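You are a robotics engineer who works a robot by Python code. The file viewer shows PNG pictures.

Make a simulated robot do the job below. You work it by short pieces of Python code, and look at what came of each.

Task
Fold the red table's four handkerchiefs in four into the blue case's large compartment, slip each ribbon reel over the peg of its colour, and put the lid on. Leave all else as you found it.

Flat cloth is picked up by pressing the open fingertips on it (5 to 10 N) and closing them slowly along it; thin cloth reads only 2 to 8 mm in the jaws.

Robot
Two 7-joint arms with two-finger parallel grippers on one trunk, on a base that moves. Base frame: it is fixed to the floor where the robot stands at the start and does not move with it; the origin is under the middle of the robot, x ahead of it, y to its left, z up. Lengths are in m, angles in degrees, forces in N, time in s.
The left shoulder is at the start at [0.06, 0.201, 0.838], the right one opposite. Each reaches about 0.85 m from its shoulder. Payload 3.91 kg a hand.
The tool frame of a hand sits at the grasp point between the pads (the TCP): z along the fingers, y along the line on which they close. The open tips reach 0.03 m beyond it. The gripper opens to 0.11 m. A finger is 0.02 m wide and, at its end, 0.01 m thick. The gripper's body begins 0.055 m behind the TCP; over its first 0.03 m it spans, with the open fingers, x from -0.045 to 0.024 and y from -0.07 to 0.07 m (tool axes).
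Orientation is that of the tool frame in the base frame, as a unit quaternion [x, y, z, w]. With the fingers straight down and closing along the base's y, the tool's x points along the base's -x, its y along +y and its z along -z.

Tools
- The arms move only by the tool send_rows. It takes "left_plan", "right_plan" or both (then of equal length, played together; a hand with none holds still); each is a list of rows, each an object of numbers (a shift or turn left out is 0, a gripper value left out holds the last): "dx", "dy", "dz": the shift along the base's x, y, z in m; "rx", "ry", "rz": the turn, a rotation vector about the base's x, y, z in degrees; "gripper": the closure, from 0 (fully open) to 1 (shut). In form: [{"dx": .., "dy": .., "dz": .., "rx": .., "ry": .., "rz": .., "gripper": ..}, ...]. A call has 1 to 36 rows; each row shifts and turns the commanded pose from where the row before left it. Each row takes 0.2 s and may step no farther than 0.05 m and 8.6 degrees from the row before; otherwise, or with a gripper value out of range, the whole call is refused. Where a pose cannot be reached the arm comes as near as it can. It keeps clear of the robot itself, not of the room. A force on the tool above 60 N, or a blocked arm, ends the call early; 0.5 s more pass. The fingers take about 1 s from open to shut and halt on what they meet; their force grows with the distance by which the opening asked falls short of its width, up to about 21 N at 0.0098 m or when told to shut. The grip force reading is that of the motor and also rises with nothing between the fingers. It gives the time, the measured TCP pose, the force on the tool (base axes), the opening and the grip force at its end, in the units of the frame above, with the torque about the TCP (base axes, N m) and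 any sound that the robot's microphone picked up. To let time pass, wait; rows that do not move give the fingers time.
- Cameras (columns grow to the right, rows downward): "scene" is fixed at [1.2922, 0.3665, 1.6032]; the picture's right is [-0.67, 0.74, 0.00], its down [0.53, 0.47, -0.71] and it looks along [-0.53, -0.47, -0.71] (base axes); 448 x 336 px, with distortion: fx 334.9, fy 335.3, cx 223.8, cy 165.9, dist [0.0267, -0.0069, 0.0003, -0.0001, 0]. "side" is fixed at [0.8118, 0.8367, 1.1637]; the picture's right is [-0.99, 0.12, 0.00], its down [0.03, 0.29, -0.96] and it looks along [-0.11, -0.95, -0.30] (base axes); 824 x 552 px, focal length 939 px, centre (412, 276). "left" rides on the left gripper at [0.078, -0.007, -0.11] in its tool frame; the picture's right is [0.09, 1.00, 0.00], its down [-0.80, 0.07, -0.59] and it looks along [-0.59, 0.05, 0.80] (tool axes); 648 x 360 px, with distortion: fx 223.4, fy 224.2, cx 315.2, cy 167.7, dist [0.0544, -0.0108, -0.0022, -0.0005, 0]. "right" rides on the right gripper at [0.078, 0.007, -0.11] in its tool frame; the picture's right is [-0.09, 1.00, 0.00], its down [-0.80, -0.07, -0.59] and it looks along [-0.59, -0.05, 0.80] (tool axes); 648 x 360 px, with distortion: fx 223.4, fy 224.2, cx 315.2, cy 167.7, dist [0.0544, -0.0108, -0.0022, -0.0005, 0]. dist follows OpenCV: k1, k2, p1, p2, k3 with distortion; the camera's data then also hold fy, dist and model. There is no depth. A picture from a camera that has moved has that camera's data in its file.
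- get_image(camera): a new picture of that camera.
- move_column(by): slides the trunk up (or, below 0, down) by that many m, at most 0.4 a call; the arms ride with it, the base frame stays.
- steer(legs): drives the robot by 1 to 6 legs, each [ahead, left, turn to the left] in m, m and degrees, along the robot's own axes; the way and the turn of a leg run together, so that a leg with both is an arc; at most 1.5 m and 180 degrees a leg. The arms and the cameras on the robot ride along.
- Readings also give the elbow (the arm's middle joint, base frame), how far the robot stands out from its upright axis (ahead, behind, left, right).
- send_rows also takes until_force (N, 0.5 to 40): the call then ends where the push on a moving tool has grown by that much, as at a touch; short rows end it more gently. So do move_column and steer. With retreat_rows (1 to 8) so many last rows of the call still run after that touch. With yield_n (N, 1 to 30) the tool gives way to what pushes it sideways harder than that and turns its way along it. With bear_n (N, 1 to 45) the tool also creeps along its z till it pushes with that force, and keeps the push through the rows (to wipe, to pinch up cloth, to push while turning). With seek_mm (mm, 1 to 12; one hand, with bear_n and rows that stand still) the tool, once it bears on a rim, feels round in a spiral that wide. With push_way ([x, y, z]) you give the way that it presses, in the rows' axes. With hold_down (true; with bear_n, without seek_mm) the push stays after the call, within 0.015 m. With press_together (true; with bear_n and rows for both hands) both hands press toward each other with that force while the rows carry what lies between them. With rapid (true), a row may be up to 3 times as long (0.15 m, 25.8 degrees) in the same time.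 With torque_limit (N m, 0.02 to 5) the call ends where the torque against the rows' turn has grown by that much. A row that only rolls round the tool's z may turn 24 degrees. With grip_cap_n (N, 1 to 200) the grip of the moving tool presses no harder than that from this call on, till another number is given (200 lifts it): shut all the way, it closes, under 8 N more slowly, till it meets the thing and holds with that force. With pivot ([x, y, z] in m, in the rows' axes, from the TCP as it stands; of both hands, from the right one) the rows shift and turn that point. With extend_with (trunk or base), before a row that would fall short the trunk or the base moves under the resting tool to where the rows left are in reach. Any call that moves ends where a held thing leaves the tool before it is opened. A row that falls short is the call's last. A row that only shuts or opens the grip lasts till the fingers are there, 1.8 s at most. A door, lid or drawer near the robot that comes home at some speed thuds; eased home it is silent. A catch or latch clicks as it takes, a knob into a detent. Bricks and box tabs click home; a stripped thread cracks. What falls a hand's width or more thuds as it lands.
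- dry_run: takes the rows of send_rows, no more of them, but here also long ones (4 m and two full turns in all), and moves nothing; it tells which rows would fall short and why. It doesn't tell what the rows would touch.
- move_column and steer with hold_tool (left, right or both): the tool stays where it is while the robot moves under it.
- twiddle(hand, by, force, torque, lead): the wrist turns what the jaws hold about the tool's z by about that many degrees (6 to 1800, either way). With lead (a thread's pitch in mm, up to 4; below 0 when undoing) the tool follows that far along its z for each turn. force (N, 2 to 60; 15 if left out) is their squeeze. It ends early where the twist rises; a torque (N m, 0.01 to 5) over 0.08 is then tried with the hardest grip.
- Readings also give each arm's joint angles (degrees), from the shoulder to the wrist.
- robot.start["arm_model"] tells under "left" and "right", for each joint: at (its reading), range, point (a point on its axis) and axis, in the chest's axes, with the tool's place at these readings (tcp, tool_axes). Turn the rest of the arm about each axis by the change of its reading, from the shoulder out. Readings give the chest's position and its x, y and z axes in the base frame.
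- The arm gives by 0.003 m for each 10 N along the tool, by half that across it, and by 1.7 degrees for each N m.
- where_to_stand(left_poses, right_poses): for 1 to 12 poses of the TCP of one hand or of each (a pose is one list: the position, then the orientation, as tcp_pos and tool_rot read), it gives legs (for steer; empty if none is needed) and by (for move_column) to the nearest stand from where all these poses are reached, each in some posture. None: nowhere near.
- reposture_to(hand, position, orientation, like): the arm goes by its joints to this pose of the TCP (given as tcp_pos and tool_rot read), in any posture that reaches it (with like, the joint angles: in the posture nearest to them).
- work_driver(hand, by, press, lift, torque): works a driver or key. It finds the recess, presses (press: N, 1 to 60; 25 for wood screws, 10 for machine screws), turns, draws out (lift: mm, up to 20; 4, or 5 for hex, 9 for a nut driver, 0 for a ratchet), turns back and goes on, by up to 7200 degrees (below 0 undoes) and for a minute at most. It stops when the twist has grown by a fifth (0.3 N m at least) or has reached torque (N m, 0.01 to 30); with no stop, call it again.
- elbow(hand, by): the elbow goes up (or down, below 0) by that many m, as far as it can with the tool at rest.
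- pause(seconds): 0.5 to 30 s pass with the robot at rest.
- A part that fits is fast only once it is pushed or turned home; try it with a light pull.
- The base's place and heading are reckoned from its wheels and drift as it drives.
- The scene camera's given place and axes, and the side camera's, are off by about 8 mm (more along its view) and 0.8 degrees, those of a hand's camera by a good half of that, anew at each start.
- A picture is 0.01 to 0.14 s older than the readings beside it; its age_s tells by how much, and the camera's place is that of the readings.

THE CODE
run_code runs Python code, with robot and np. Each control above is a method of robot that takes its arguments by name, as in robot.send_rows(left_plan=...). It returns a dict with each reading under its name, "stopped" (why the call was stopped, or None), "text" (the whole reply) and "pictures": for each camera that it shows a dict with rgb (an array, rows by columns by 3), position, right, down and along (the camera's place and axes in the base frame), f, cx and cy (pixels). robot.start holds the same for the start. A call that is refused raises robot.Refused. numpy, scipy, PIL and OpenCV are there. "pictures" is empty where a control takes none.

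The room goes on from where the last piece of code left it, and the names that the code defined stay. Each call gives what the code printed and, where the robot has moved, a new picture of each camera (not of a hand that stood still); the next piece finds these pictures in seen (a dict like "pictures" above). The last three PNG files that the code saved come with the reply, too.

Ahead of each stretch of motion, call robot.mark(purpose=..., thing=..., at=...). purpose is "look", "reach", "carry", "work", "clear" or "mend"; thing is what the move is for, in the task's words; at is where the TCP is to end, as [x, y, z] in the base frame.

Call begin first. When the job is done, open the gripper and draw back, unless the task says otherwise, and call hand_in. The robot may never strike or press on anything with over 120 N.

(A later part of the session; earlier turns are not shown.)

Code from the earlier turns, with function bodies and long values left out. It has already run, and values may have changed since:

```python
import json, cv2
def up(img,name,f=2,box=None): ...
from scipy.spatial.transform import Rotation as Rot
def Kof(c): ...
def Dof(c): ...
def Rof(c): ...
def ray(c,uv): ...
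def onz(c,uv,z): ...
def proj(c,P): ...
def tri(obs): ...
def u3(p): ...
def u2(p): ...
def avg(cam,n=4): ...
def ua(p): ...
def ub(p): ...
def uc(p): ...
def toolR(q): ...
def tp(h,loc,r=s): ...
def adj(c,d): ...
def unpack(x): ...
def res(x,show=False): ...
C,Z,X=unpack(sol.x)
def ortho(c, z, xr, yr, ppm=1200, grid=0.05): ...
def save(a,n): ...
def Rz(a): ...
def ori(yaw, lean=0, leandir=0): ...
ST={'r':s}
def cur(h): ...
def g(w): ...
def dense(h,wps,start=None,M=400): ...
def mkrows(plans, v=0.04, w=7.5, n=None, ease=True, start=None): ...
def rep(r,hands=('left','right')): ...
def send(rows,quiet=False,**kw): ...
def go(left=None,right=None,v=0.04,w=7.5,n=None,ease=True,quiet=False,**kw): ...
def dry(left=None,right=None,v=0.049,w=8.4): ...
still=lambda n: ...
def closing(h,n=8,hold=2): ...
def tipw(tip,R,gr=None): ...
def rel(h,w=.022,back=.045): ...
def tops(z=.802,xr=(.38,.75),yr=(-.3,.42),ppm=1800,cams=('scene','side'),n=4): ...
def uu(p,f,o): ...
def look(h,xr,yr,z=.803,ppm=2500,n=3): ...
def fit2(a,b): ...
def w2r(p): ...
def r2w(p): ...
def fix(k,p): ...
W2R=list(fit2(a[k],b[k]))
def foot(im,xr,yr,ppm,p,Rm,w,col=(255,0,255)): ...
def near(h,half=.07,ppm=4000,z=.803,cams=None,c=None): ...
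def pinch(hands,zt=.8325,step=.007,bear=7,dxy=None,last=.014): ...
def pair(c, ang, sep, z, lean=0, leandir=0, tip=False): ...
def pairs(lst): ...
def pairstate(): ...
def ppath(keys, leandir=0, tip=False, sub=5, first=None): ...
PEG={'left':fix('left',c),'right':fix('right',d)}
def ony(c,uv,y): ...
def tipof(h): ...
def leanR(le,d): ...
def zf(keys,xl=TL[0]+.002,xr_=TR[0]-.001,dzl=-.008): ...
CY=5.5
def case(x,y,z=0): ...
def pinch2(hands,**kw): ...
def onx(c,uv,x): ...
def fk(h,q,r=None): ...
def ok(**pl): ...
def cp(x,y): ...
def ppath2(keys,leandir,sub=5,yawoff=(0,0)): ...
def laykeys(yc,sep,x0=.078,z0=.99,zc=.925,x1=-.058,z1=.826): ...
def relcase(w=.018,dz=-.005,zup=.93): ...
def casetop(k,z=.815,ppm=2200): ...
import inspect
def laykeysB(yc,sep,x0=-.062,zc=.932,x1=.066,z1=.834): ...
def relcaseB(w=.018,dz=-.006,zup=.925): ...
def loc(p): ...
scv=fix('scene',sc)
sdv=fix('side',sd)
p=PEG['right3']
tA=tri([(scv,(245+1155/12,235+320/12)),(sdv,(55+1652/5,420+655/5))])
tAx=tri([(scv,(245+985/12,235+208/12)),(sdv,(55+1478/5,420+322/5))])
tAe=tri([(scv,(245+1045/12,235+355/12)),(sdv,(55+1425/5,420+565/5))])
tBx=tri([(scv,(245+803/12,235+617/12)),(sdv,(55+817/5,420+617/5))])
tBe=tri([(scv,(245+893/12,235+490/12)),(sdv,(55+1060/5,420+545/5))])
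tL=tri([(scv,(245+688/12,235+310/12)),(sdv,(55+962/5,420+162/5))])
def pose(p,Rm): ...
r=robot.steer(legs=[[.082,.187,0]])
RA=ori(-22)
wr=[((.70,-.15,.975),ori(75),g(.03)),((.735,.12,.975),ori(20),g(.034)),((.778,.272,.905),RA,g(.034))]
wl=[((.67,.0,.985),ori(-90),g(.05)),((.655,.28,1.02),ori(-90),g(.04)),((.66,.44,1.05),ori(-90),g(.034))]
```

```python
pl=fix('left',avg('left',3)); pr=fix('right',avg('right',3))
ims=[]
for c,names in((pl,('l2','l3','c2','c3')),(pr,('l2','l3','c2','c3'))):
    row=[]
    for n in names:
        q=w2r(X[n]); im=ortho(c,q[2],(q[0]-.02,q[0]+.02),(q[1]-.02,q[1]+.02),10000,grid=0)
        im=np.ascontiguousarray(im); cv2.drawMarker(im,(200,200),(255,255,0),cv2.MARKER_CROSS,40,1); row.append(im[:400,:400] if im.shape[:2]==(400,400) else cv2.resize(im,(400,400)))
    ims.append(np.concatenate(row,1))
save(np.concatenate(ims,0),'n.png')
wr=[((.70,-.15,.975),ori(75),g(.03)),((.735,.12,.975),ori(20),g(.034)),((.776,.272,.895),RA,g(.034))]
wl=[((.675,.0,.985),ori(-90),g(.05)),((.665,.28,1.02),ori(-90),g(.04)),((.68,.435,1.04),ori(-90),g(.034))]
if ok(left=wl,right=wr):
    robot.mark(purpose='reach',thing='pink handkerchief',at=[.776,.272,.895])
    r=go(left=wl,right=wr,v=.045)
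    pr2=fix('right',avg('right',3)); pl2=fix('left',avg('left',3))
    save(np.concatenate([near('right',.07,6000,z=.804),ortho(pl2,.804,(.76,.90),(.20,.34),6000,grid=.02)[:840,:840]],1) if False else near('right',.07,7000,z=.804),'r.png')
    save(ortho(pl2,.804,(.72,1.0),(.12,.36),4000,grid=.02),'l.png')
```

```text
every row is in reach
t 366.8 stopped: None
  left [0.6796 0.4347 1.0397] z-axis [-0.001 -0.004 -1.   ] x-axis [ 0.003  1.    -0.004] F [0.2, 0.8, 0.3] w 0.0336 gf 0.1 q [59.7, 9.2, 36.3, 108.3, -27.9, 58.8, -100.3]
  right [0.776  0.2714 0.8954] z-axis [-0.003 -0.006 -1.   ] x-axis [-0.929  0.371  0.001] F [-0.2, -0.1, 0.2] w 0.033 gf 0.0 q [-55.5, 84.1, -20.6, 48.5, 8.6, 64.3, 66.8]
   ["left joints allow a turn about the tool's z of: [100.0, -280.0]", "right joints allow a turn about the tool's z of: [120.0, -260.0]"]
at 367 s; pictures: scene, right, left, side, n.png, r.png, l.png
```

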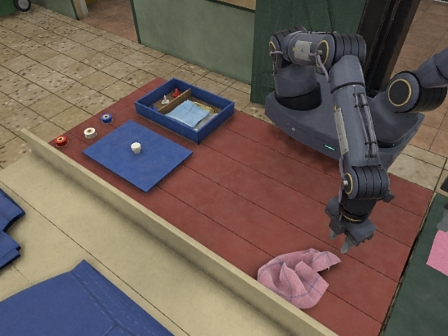

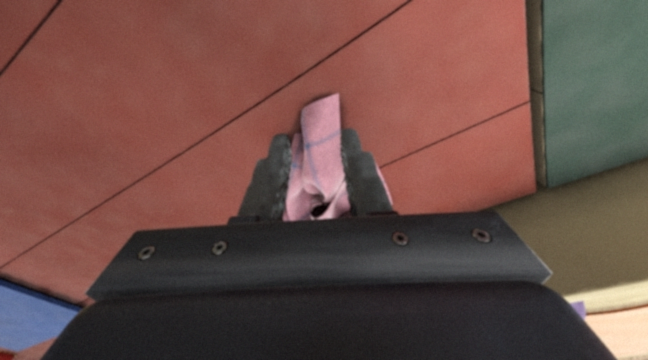

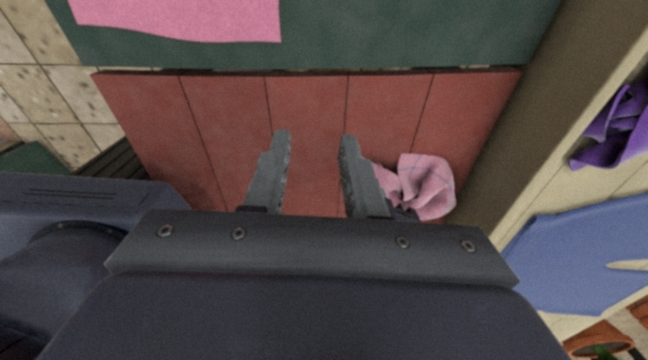

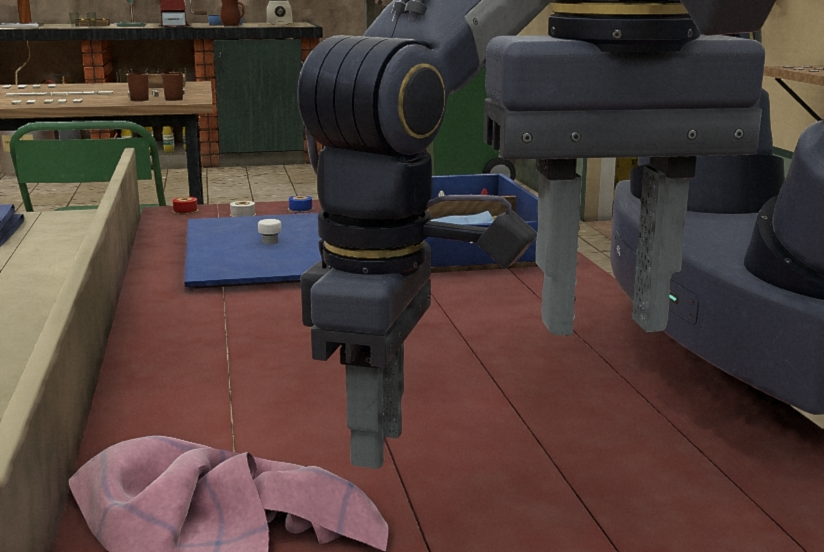

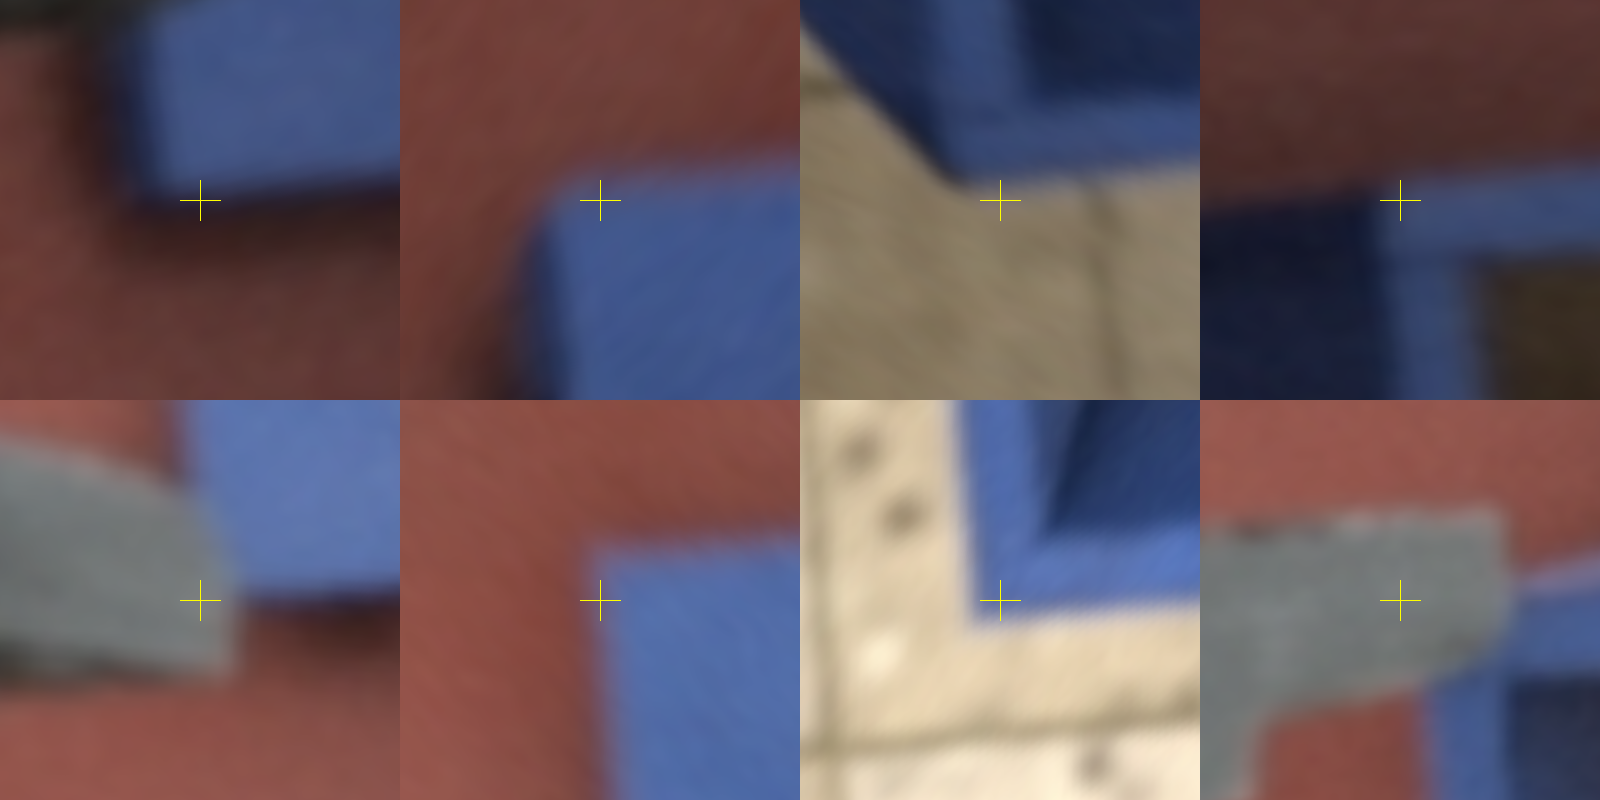

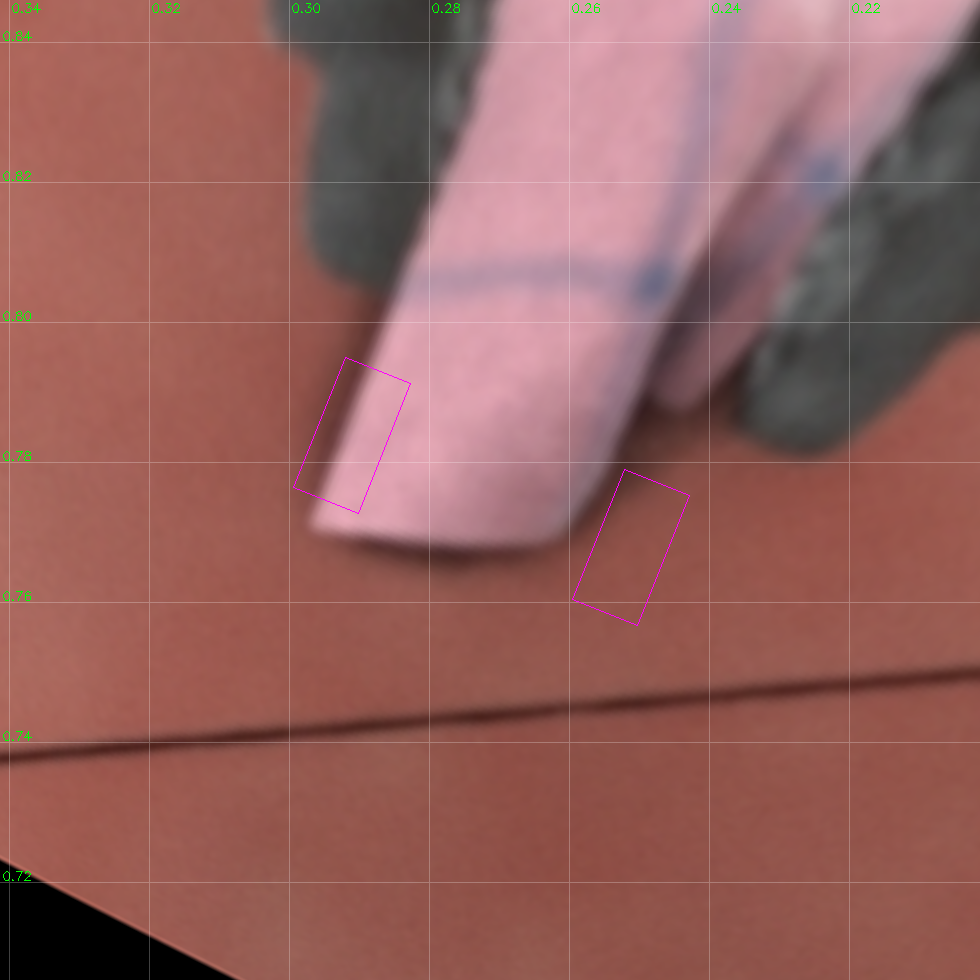

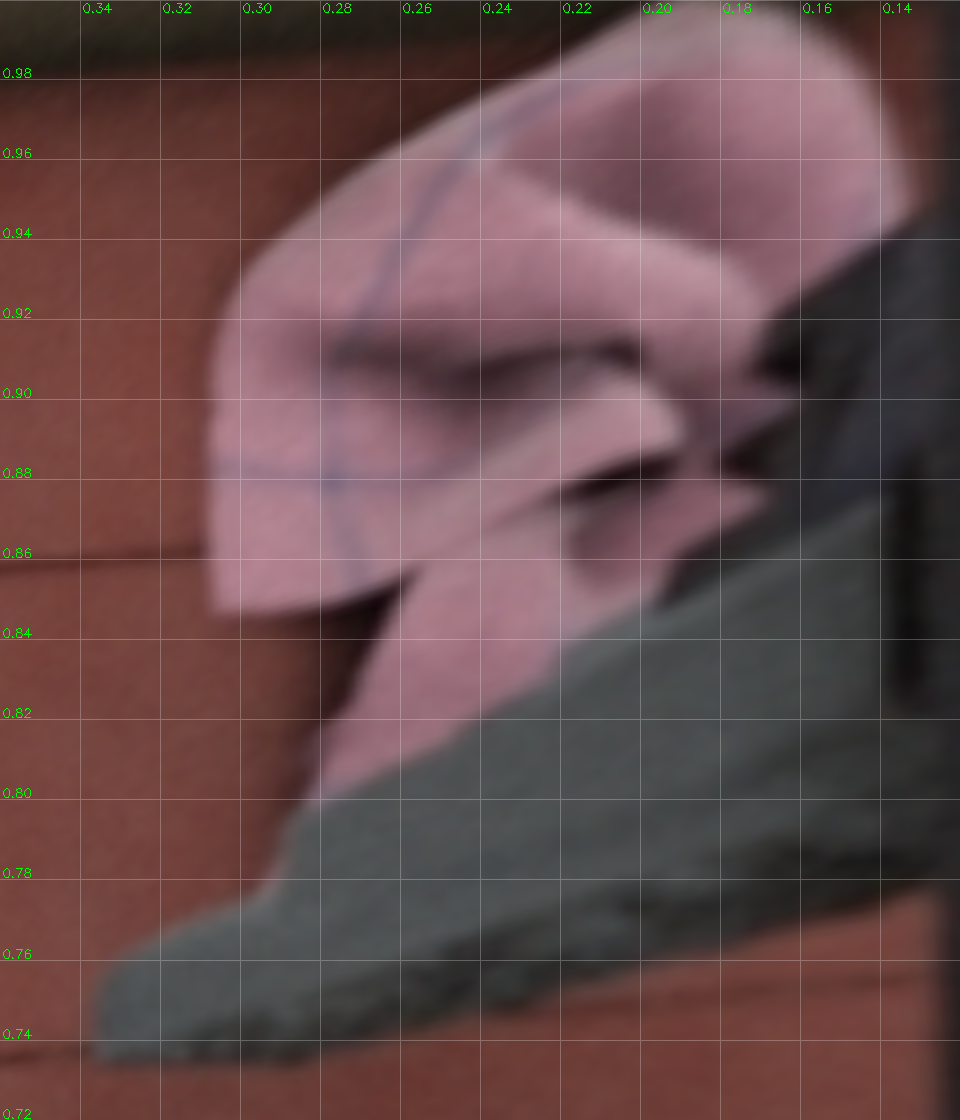

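```python
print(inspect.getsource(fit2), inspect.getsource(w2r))
a=np.array([X['l2'][:2],X['l3'][:2],X['c2'][:2],X['c3'][:2],r2w(np.array([.7718,.2924,.8]))[:2],r2w(np.array([.8514,.3001,.8]))[:2]])
b=np.array([w2r(X['l2'])[:2]+[.0003,.002],w2r(X['l3'])[:2]+[.003,.003],w2r(X['c2'])[:2]+[-.0005,.0035],w2r(X['c3'])[:2]+[.001,.001],[.7703,.2968],[.8472,.3065]])
ca,cb=a.mean(0),b.mean(0);H=(a-ca).T@(b-cb);th=np.degrees(np.arctan2(H[0,1]-H[1,0],H[0,0]+H[1,1]))
W2R[0]=Rz(th);W2R[1]=np.r_[cb-Rz(th)[:2,:2]@ca,0];CYr=CY+th;print(th,W2R[1],(np.array([w2r(np.r_[p,0])[:2] for p in a])-b).round(4))
RA=ori(-23)
robot.mark(purpose='reach',thing='pink handkerchief',at=[.7807,.2804,.832])
r=go(right=[((.7795,.279,.868),RA,g(.024)),((.7807,.2804,.838),RA,g(.024))],v=.014)
p=avg('right',3); up(p['rgb'],'r.png',6,(240,70,400,200))
sd=avg('side',3); up(sd['rgb'],'sd.png',6,(230,420,450,552))
```

```text
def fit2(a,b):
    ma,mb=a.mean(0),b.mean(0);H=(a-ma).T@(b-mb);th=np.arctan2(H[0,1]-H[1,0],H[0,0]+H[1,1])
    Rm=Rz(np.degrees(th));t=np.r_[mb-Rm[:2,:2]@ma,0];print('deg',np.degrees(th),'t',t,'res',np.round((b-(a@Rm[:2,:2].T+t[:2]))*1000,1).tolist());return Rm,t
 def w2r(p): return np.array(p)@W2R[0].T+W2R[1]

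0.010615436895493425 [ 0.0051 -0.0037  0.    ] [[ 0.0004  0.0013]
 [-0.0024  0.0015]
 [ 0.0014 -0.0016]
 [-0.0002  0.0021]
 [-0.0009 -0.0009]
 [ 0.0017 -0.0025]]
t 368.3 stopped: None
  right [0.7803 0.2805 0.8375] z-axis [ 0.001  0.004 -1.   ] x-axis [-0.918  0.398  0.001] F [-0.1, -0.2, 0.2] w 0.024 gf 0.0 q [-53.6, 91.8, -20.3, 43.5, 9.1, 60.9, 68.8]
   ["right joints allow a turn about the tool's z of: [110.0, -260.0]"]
at 368 s; pictures: scene, right, side, r.png, sd.png
```

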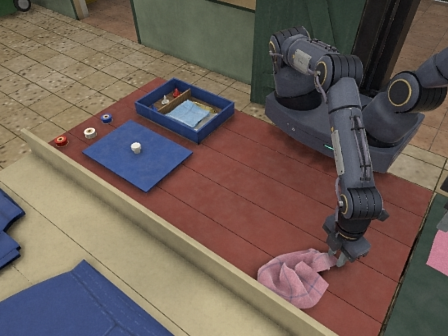

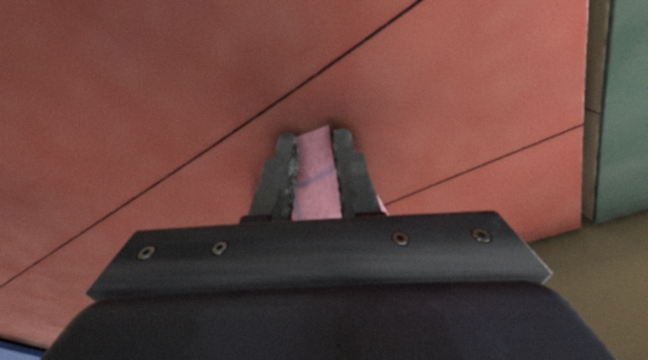

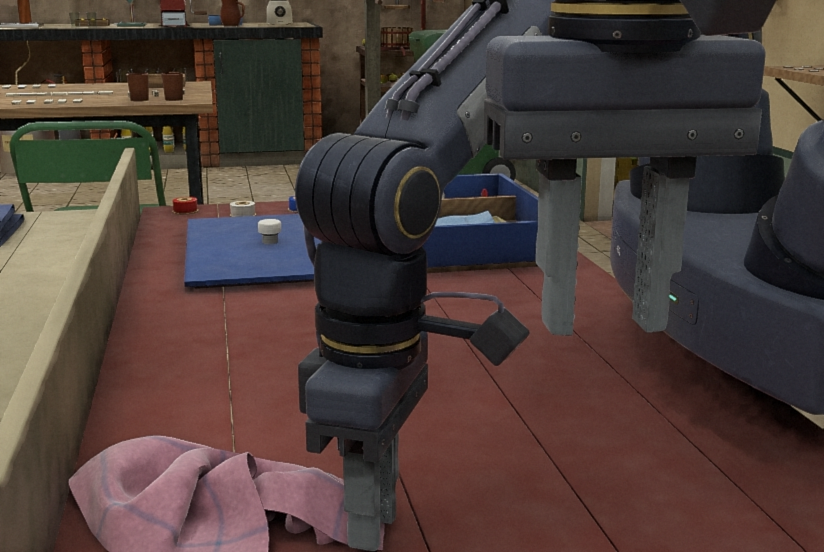

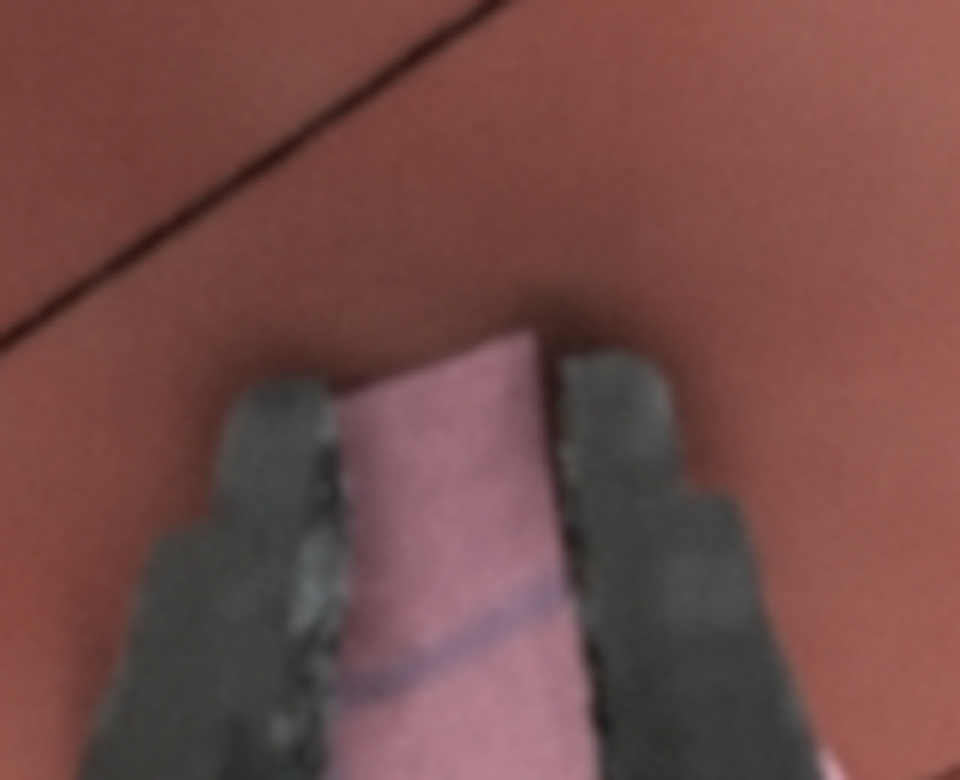

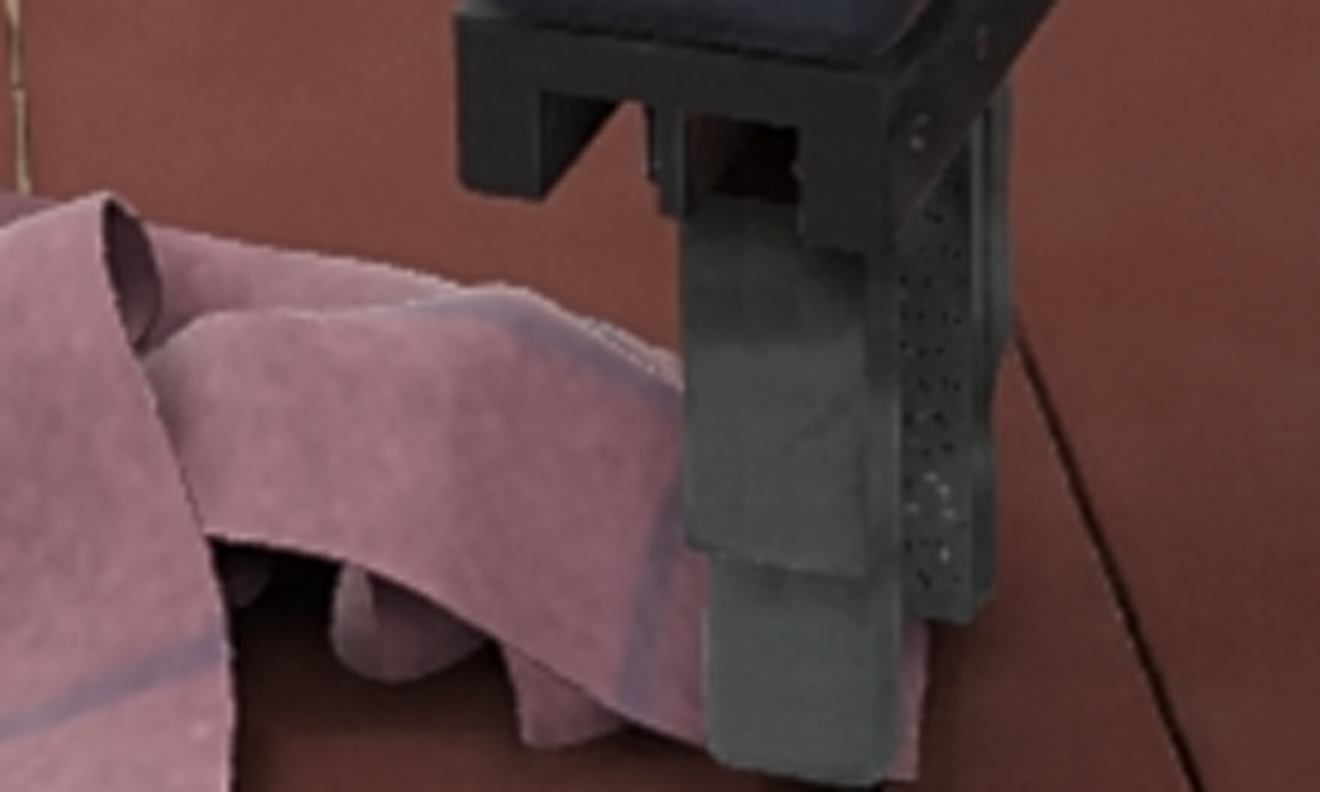

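```python
robot.mark(purpose='work',thing='pink handkerchief',at=[.7807,.2804,.832])
r=pinch2(['right'],zt=.832,step=.005,last=.010)
p=avg('right',3); up(p['rgb'],'r.png',6,(240,70,400,200))
sd=avg('side',3); up(sd['rgb'],'sd.png',6,(230,420,450,552))
```

```text
t 375.8 stopped: None
  right [0.7813 0.2807 0.8323] z-axis [ 0.001  0.004 -1.   ] x-axis [-0.918  0.396  0.001] F [-0.6, -1.1, 7.7] w 0.0018 gf 1.3 q [-53.2, 92.7, -20.2, 42.4, 9.0, 61.0, 68.7]
   ["right joints allow a turn about the tool's z of: [110.0, -260.0]"]
t 381.4 stopped: None
  right [0.7813 0.2811 0.8323] z-axis [ 0.005  0.003 -1.   ] x-axis [-0.918  0.396 -0.003] F [-0.3, -0.6, 5.9] w 0.0 gf 7.6 q [-53.4, 92.6, -20.3, 42.6, 8.9, 60.8, 68.8]
   ["right joints allow a turn about the tool's z of: [110.0, -260.0]"]
at 381 s; pictures: scene, right, side, r.png, sd.png
```

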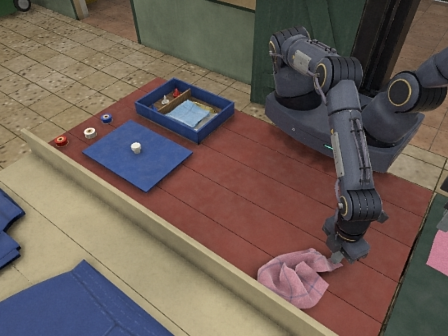

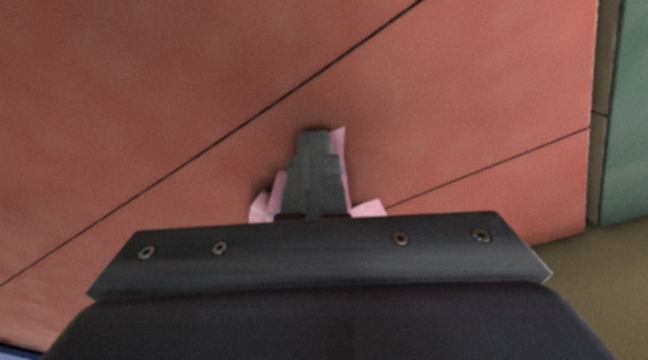

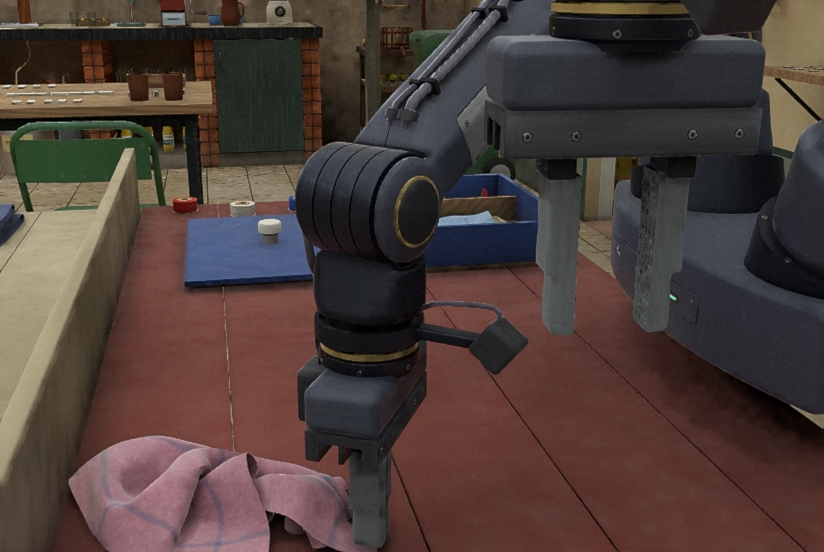

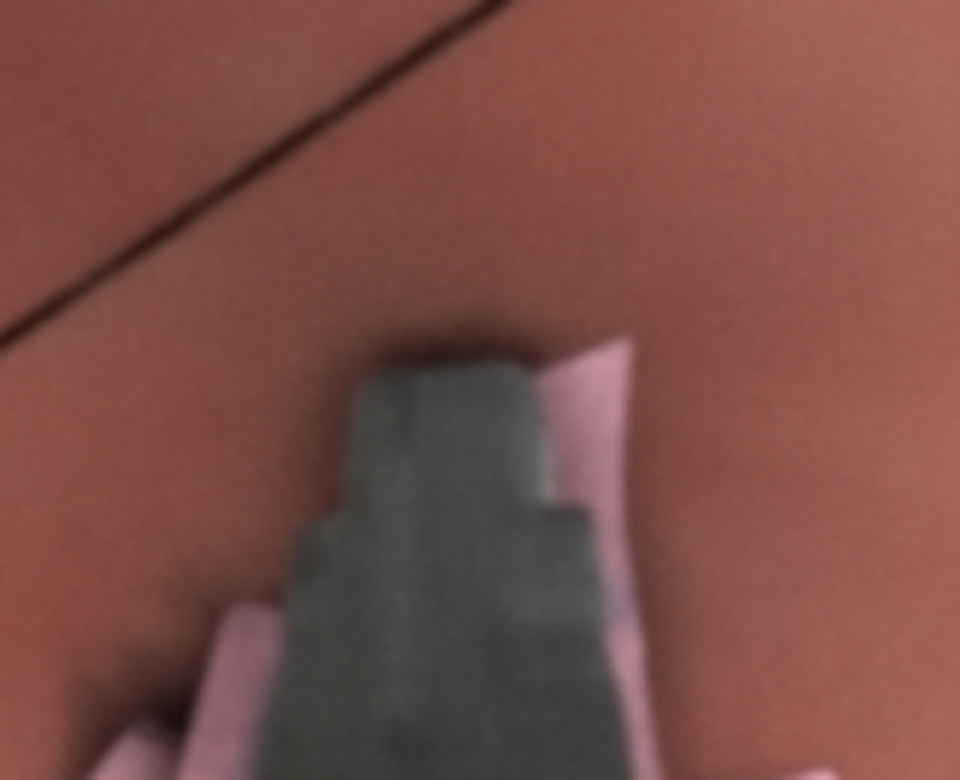

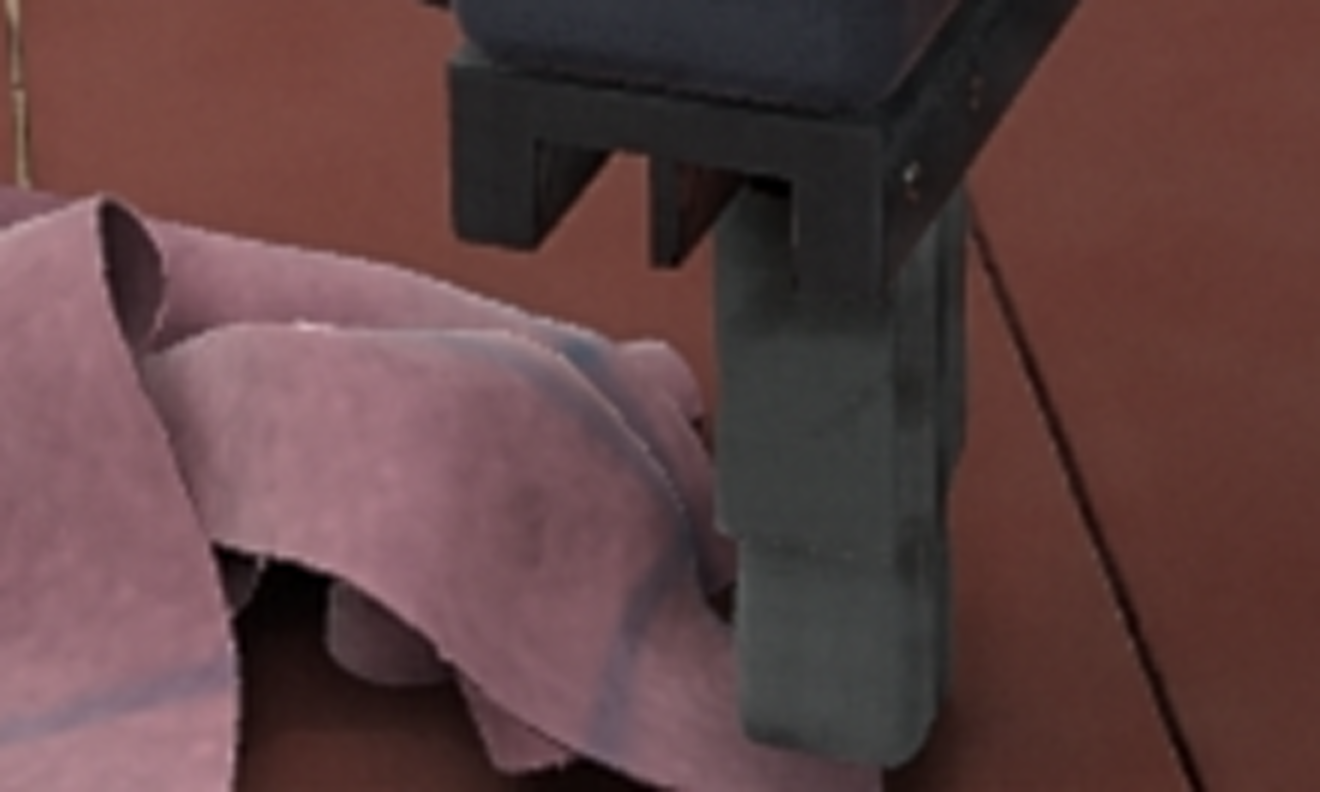

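```python
robot.mark(purpose='mend',thing='pink handkerchief',at=[.784,.287,.85])
p0,_=cur('right')
r=go(right=[(p0+[0,0,.010],RA,1.0),((.784,.287,.850),RA,g(.03))],v=.012,ease=False)
save(near('right',.05,10000,z=.803),'n.png')
p=avg('right',3); up(p['rgb'],'r.png',6,(240,70,400,200))
sd=avg('side',3); up(sd['rgb'],'sd.png',6,(230,420,450,552))
```

```text
t 382.5 stopped: None
  right [0.7831 0.2864 0.8467] z-axis [-0.004 -0.001 -1.   ] x-axis [-0.921  0.39   0.004] F [-0.2, -0.3, 0.1] w 0.03 gf 0.1 q [-53.3, 92.4, -20.1, 40.0, 8.8, 64.1, 68.7]
   ["right joints allow a turn about the tool's z of: [110.0, -260.0]"]
at 383 s; pictures: scene, right, side, n.png, r.png, sd.png
```

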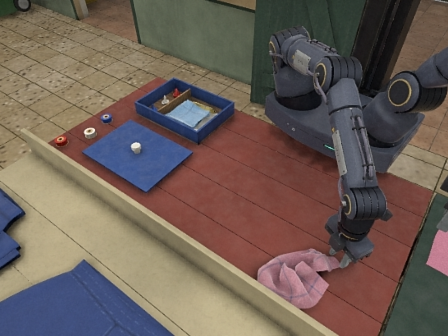

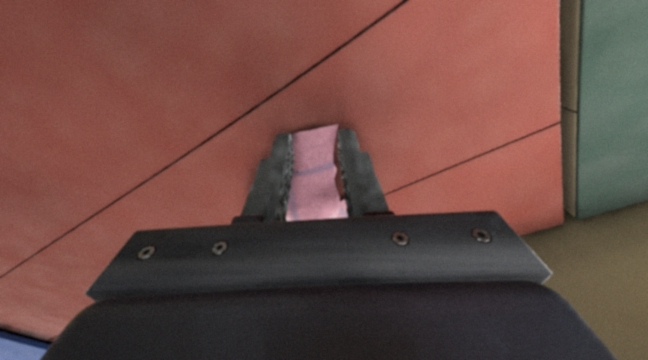

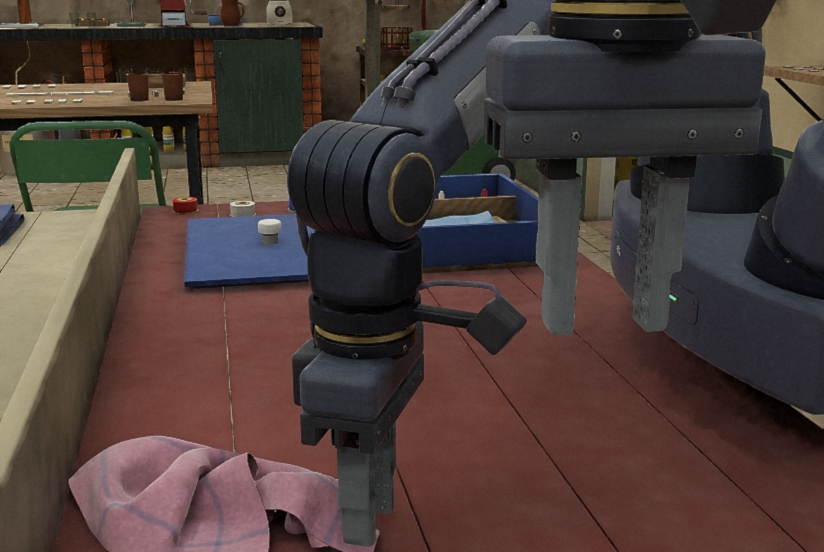

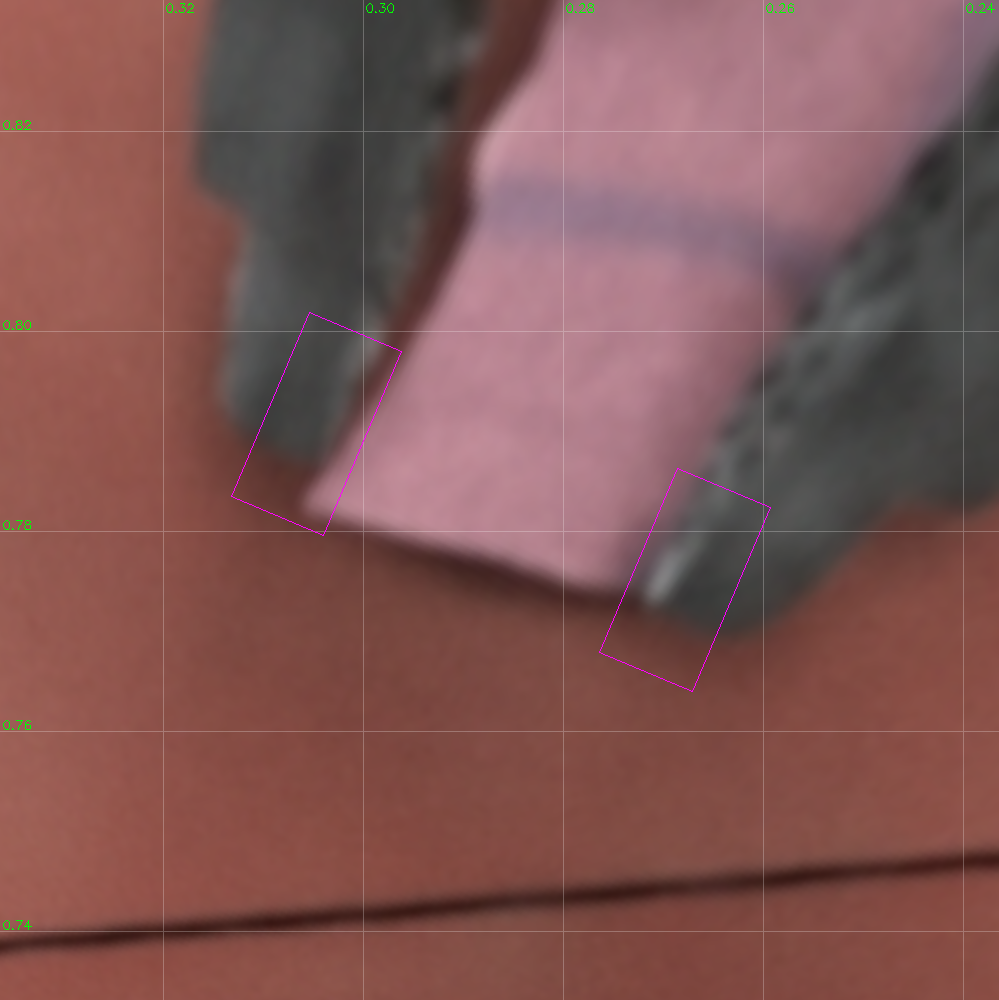

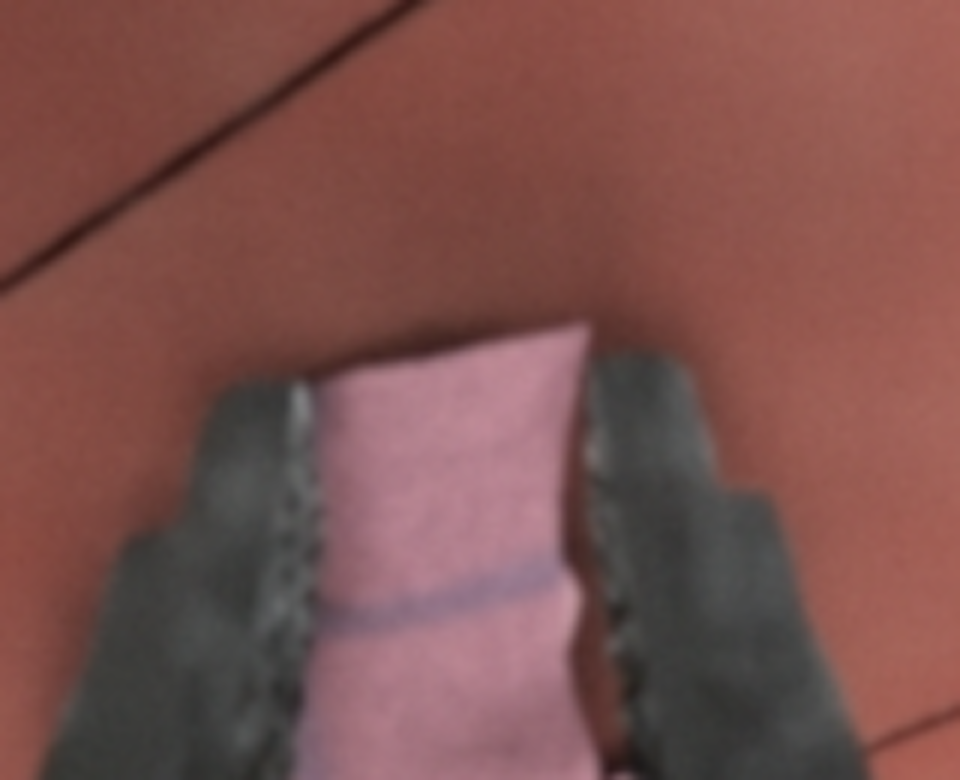

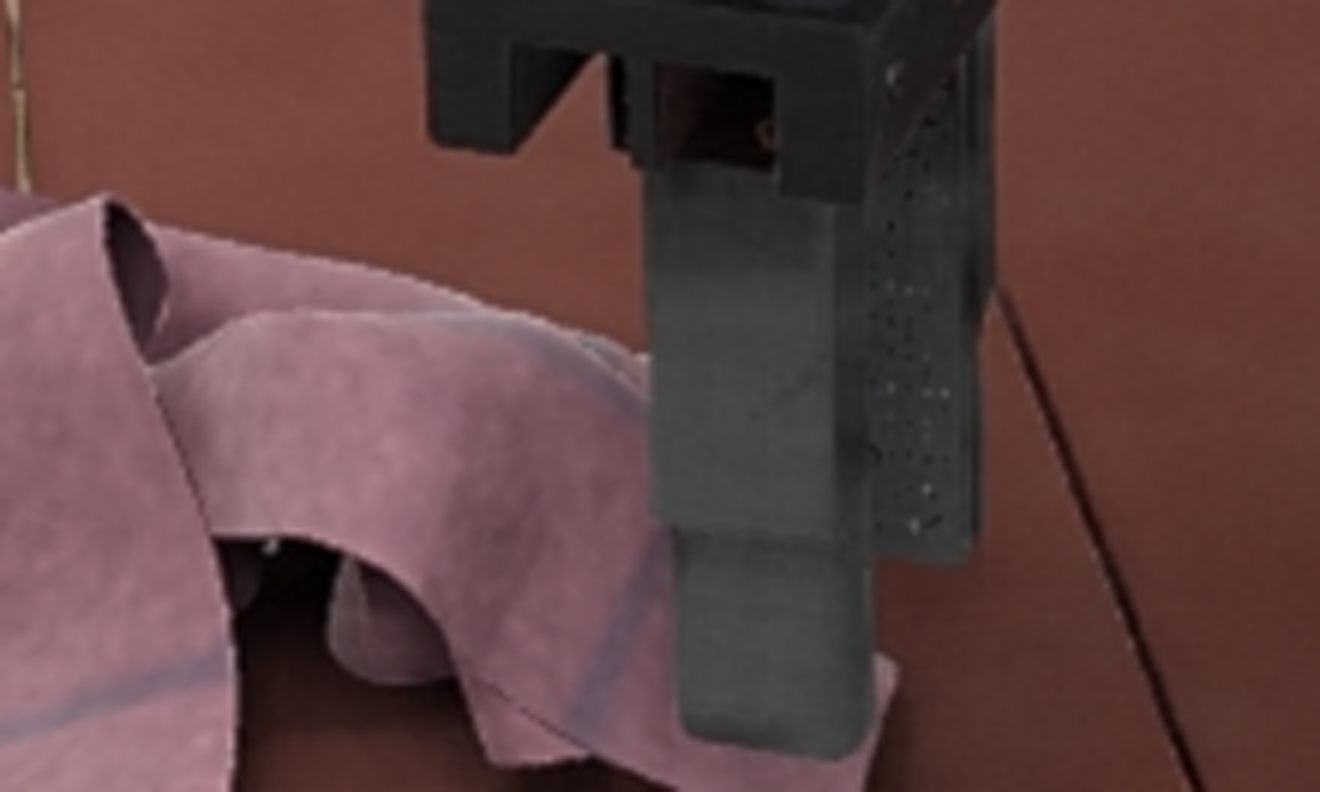

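```python
RA=ori(-20,1.2,70)
robot.mark(purpose='mend',thing='pink handkerchief',at=[.7869,.285,.832])
r=go(right=[((.7871,.2854,.8365),RA,g(.022))],v=.01,ease=False)
m0=np.array(r['right_moment']); f0=np.array(r['right_contact_force'])
r=send({'right':[dict(dz=-.002)]+still(5)},bear_n=7)
m1=np.array(r['right_moment']); f1=np.array(r['right_contact_force']); print(m0,m1,f0,f1)
dF=f1-f0; dM=m1-m0-np.cross([0,0,-.03],dF); print('contact offset xy',-dM[1]/dF[2],dM[0]/dF[2])
p=avg('right',3); up(p['rgb'],'r.png',6,(240,70,400,200))
```

```text
t 383.5 stopped: None
  right [0.7873 0.2857 0.8364] z-axis [-0.009 -0.019 -1.   ] x-axis [-0.941  0.339  0.002] F [-0.3, 0.0, 0.1] w 0.0219 gf 0.0 q [-52.3, 94.8, -20.0, 36.5, 7.9, 65.9, 66.2]
   ["right joints allow a turn about the tool's z of: [110.0, -250.0]"]
t 384.9 stopped: None
  right [0.7871 0.2858 0.8322] z-axis [-0.007 -0.017 -1.   ] x-axis [-0.94   0.341  0.001] F [-1.1, 0.3, 6.7] w 0.0222 gf 0.1 q [-52.2, 95.3, -20.0, 36.2, 7.8, 65.5, 66.2]
   ["right joints allow a turn about the tool's z of: [110.0, -250.0]"]
[-0.03 -0.04 -0.02] [-0.04 -0.01 -0.02] [-0.3  0.   0.1] [-1.1  0.3  6.7]
contact offset xy -0.0009090909090909088 -0.002878787878787879
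at 385 s; pictures: scene, right, side, r.png
```

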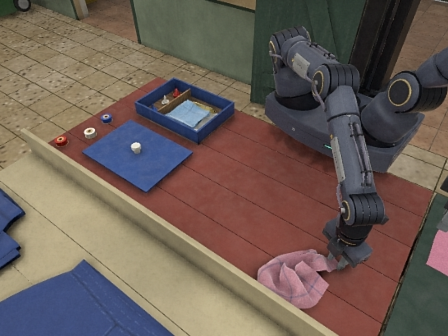

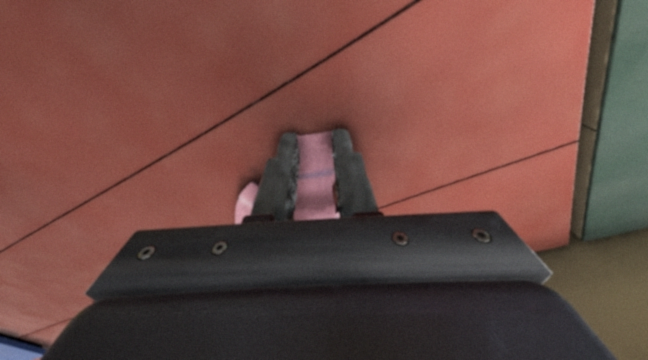

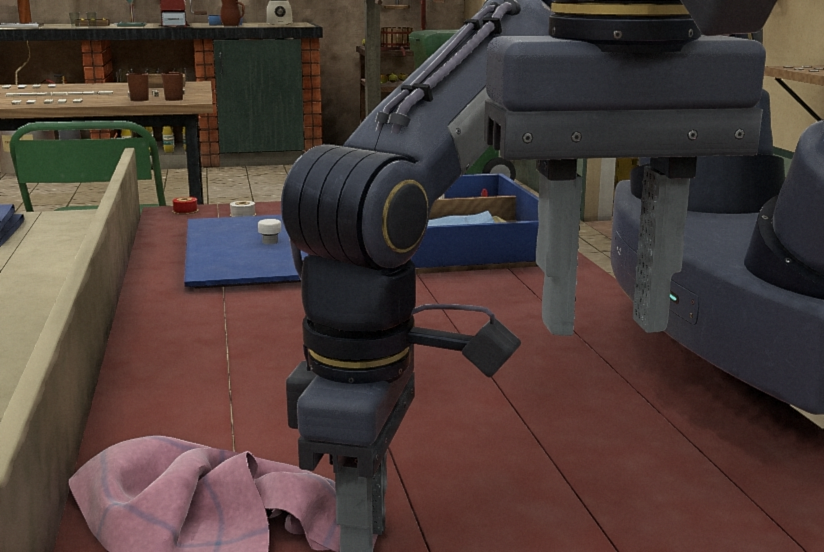

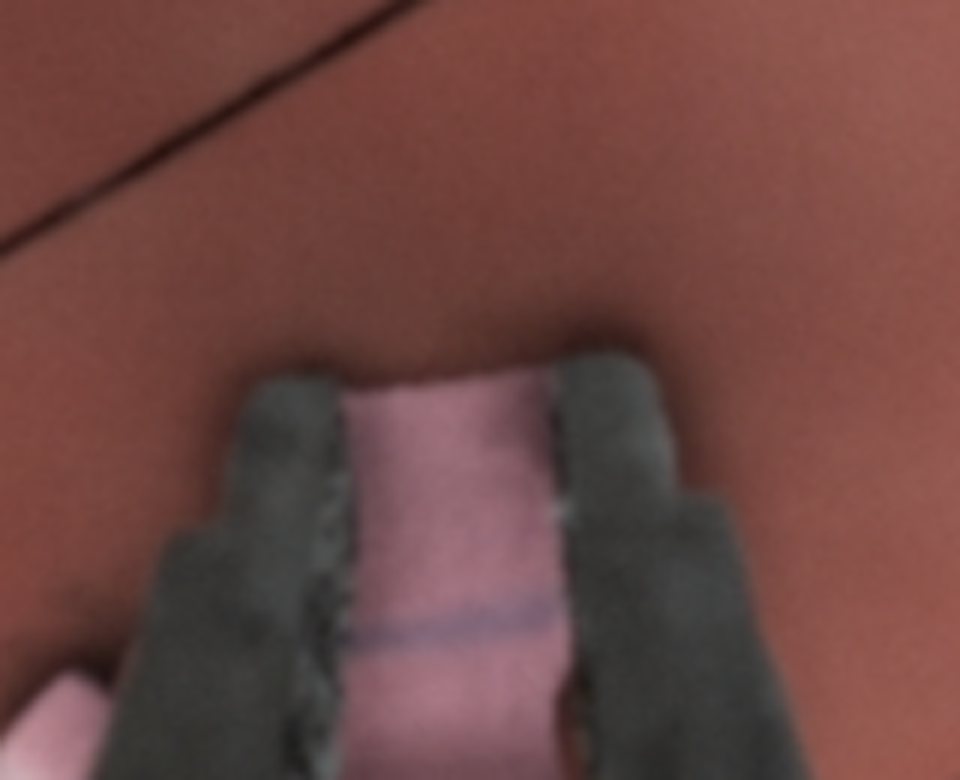

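```python
robot.mark(purpose='mend',thing='pink handkerchief',at=[.787,.286,.832])
rows=[dict(rx=-.55,ry=.2,gripper=g(.022)),dict(gripper=g(.017)),dict(gripper=g(.012)),dict(gripper=1.0),dict(gripper=1.0)]
r=send({'right':rows},bear_n=7)
p=avg('right',3); up(p['rgb'],'r.png',6,(240,70,400,200))
sd=avg('side',3); up(sd['rgb'],'sd.png',6,(230,420,450,552))
```

```text
t 391.3 stopped: None
  right [0.7878 0.2861 0.8322] z-axis [-0.003 -0.028 -1.   ] x-axis [-0.939  0.343 -0.007] F [-1.0, -1.3, 8.5] w 0.0024 gf 4.2 q [-52.2, 95.9, -20.2, 35.1, 7.5, 66.4, 66.8]
   ["right joints allow a turn about the tool's z of: [110.0, -250.0]"]
at 391 s; pictures: scene, right, side, r.png, sd.png
```

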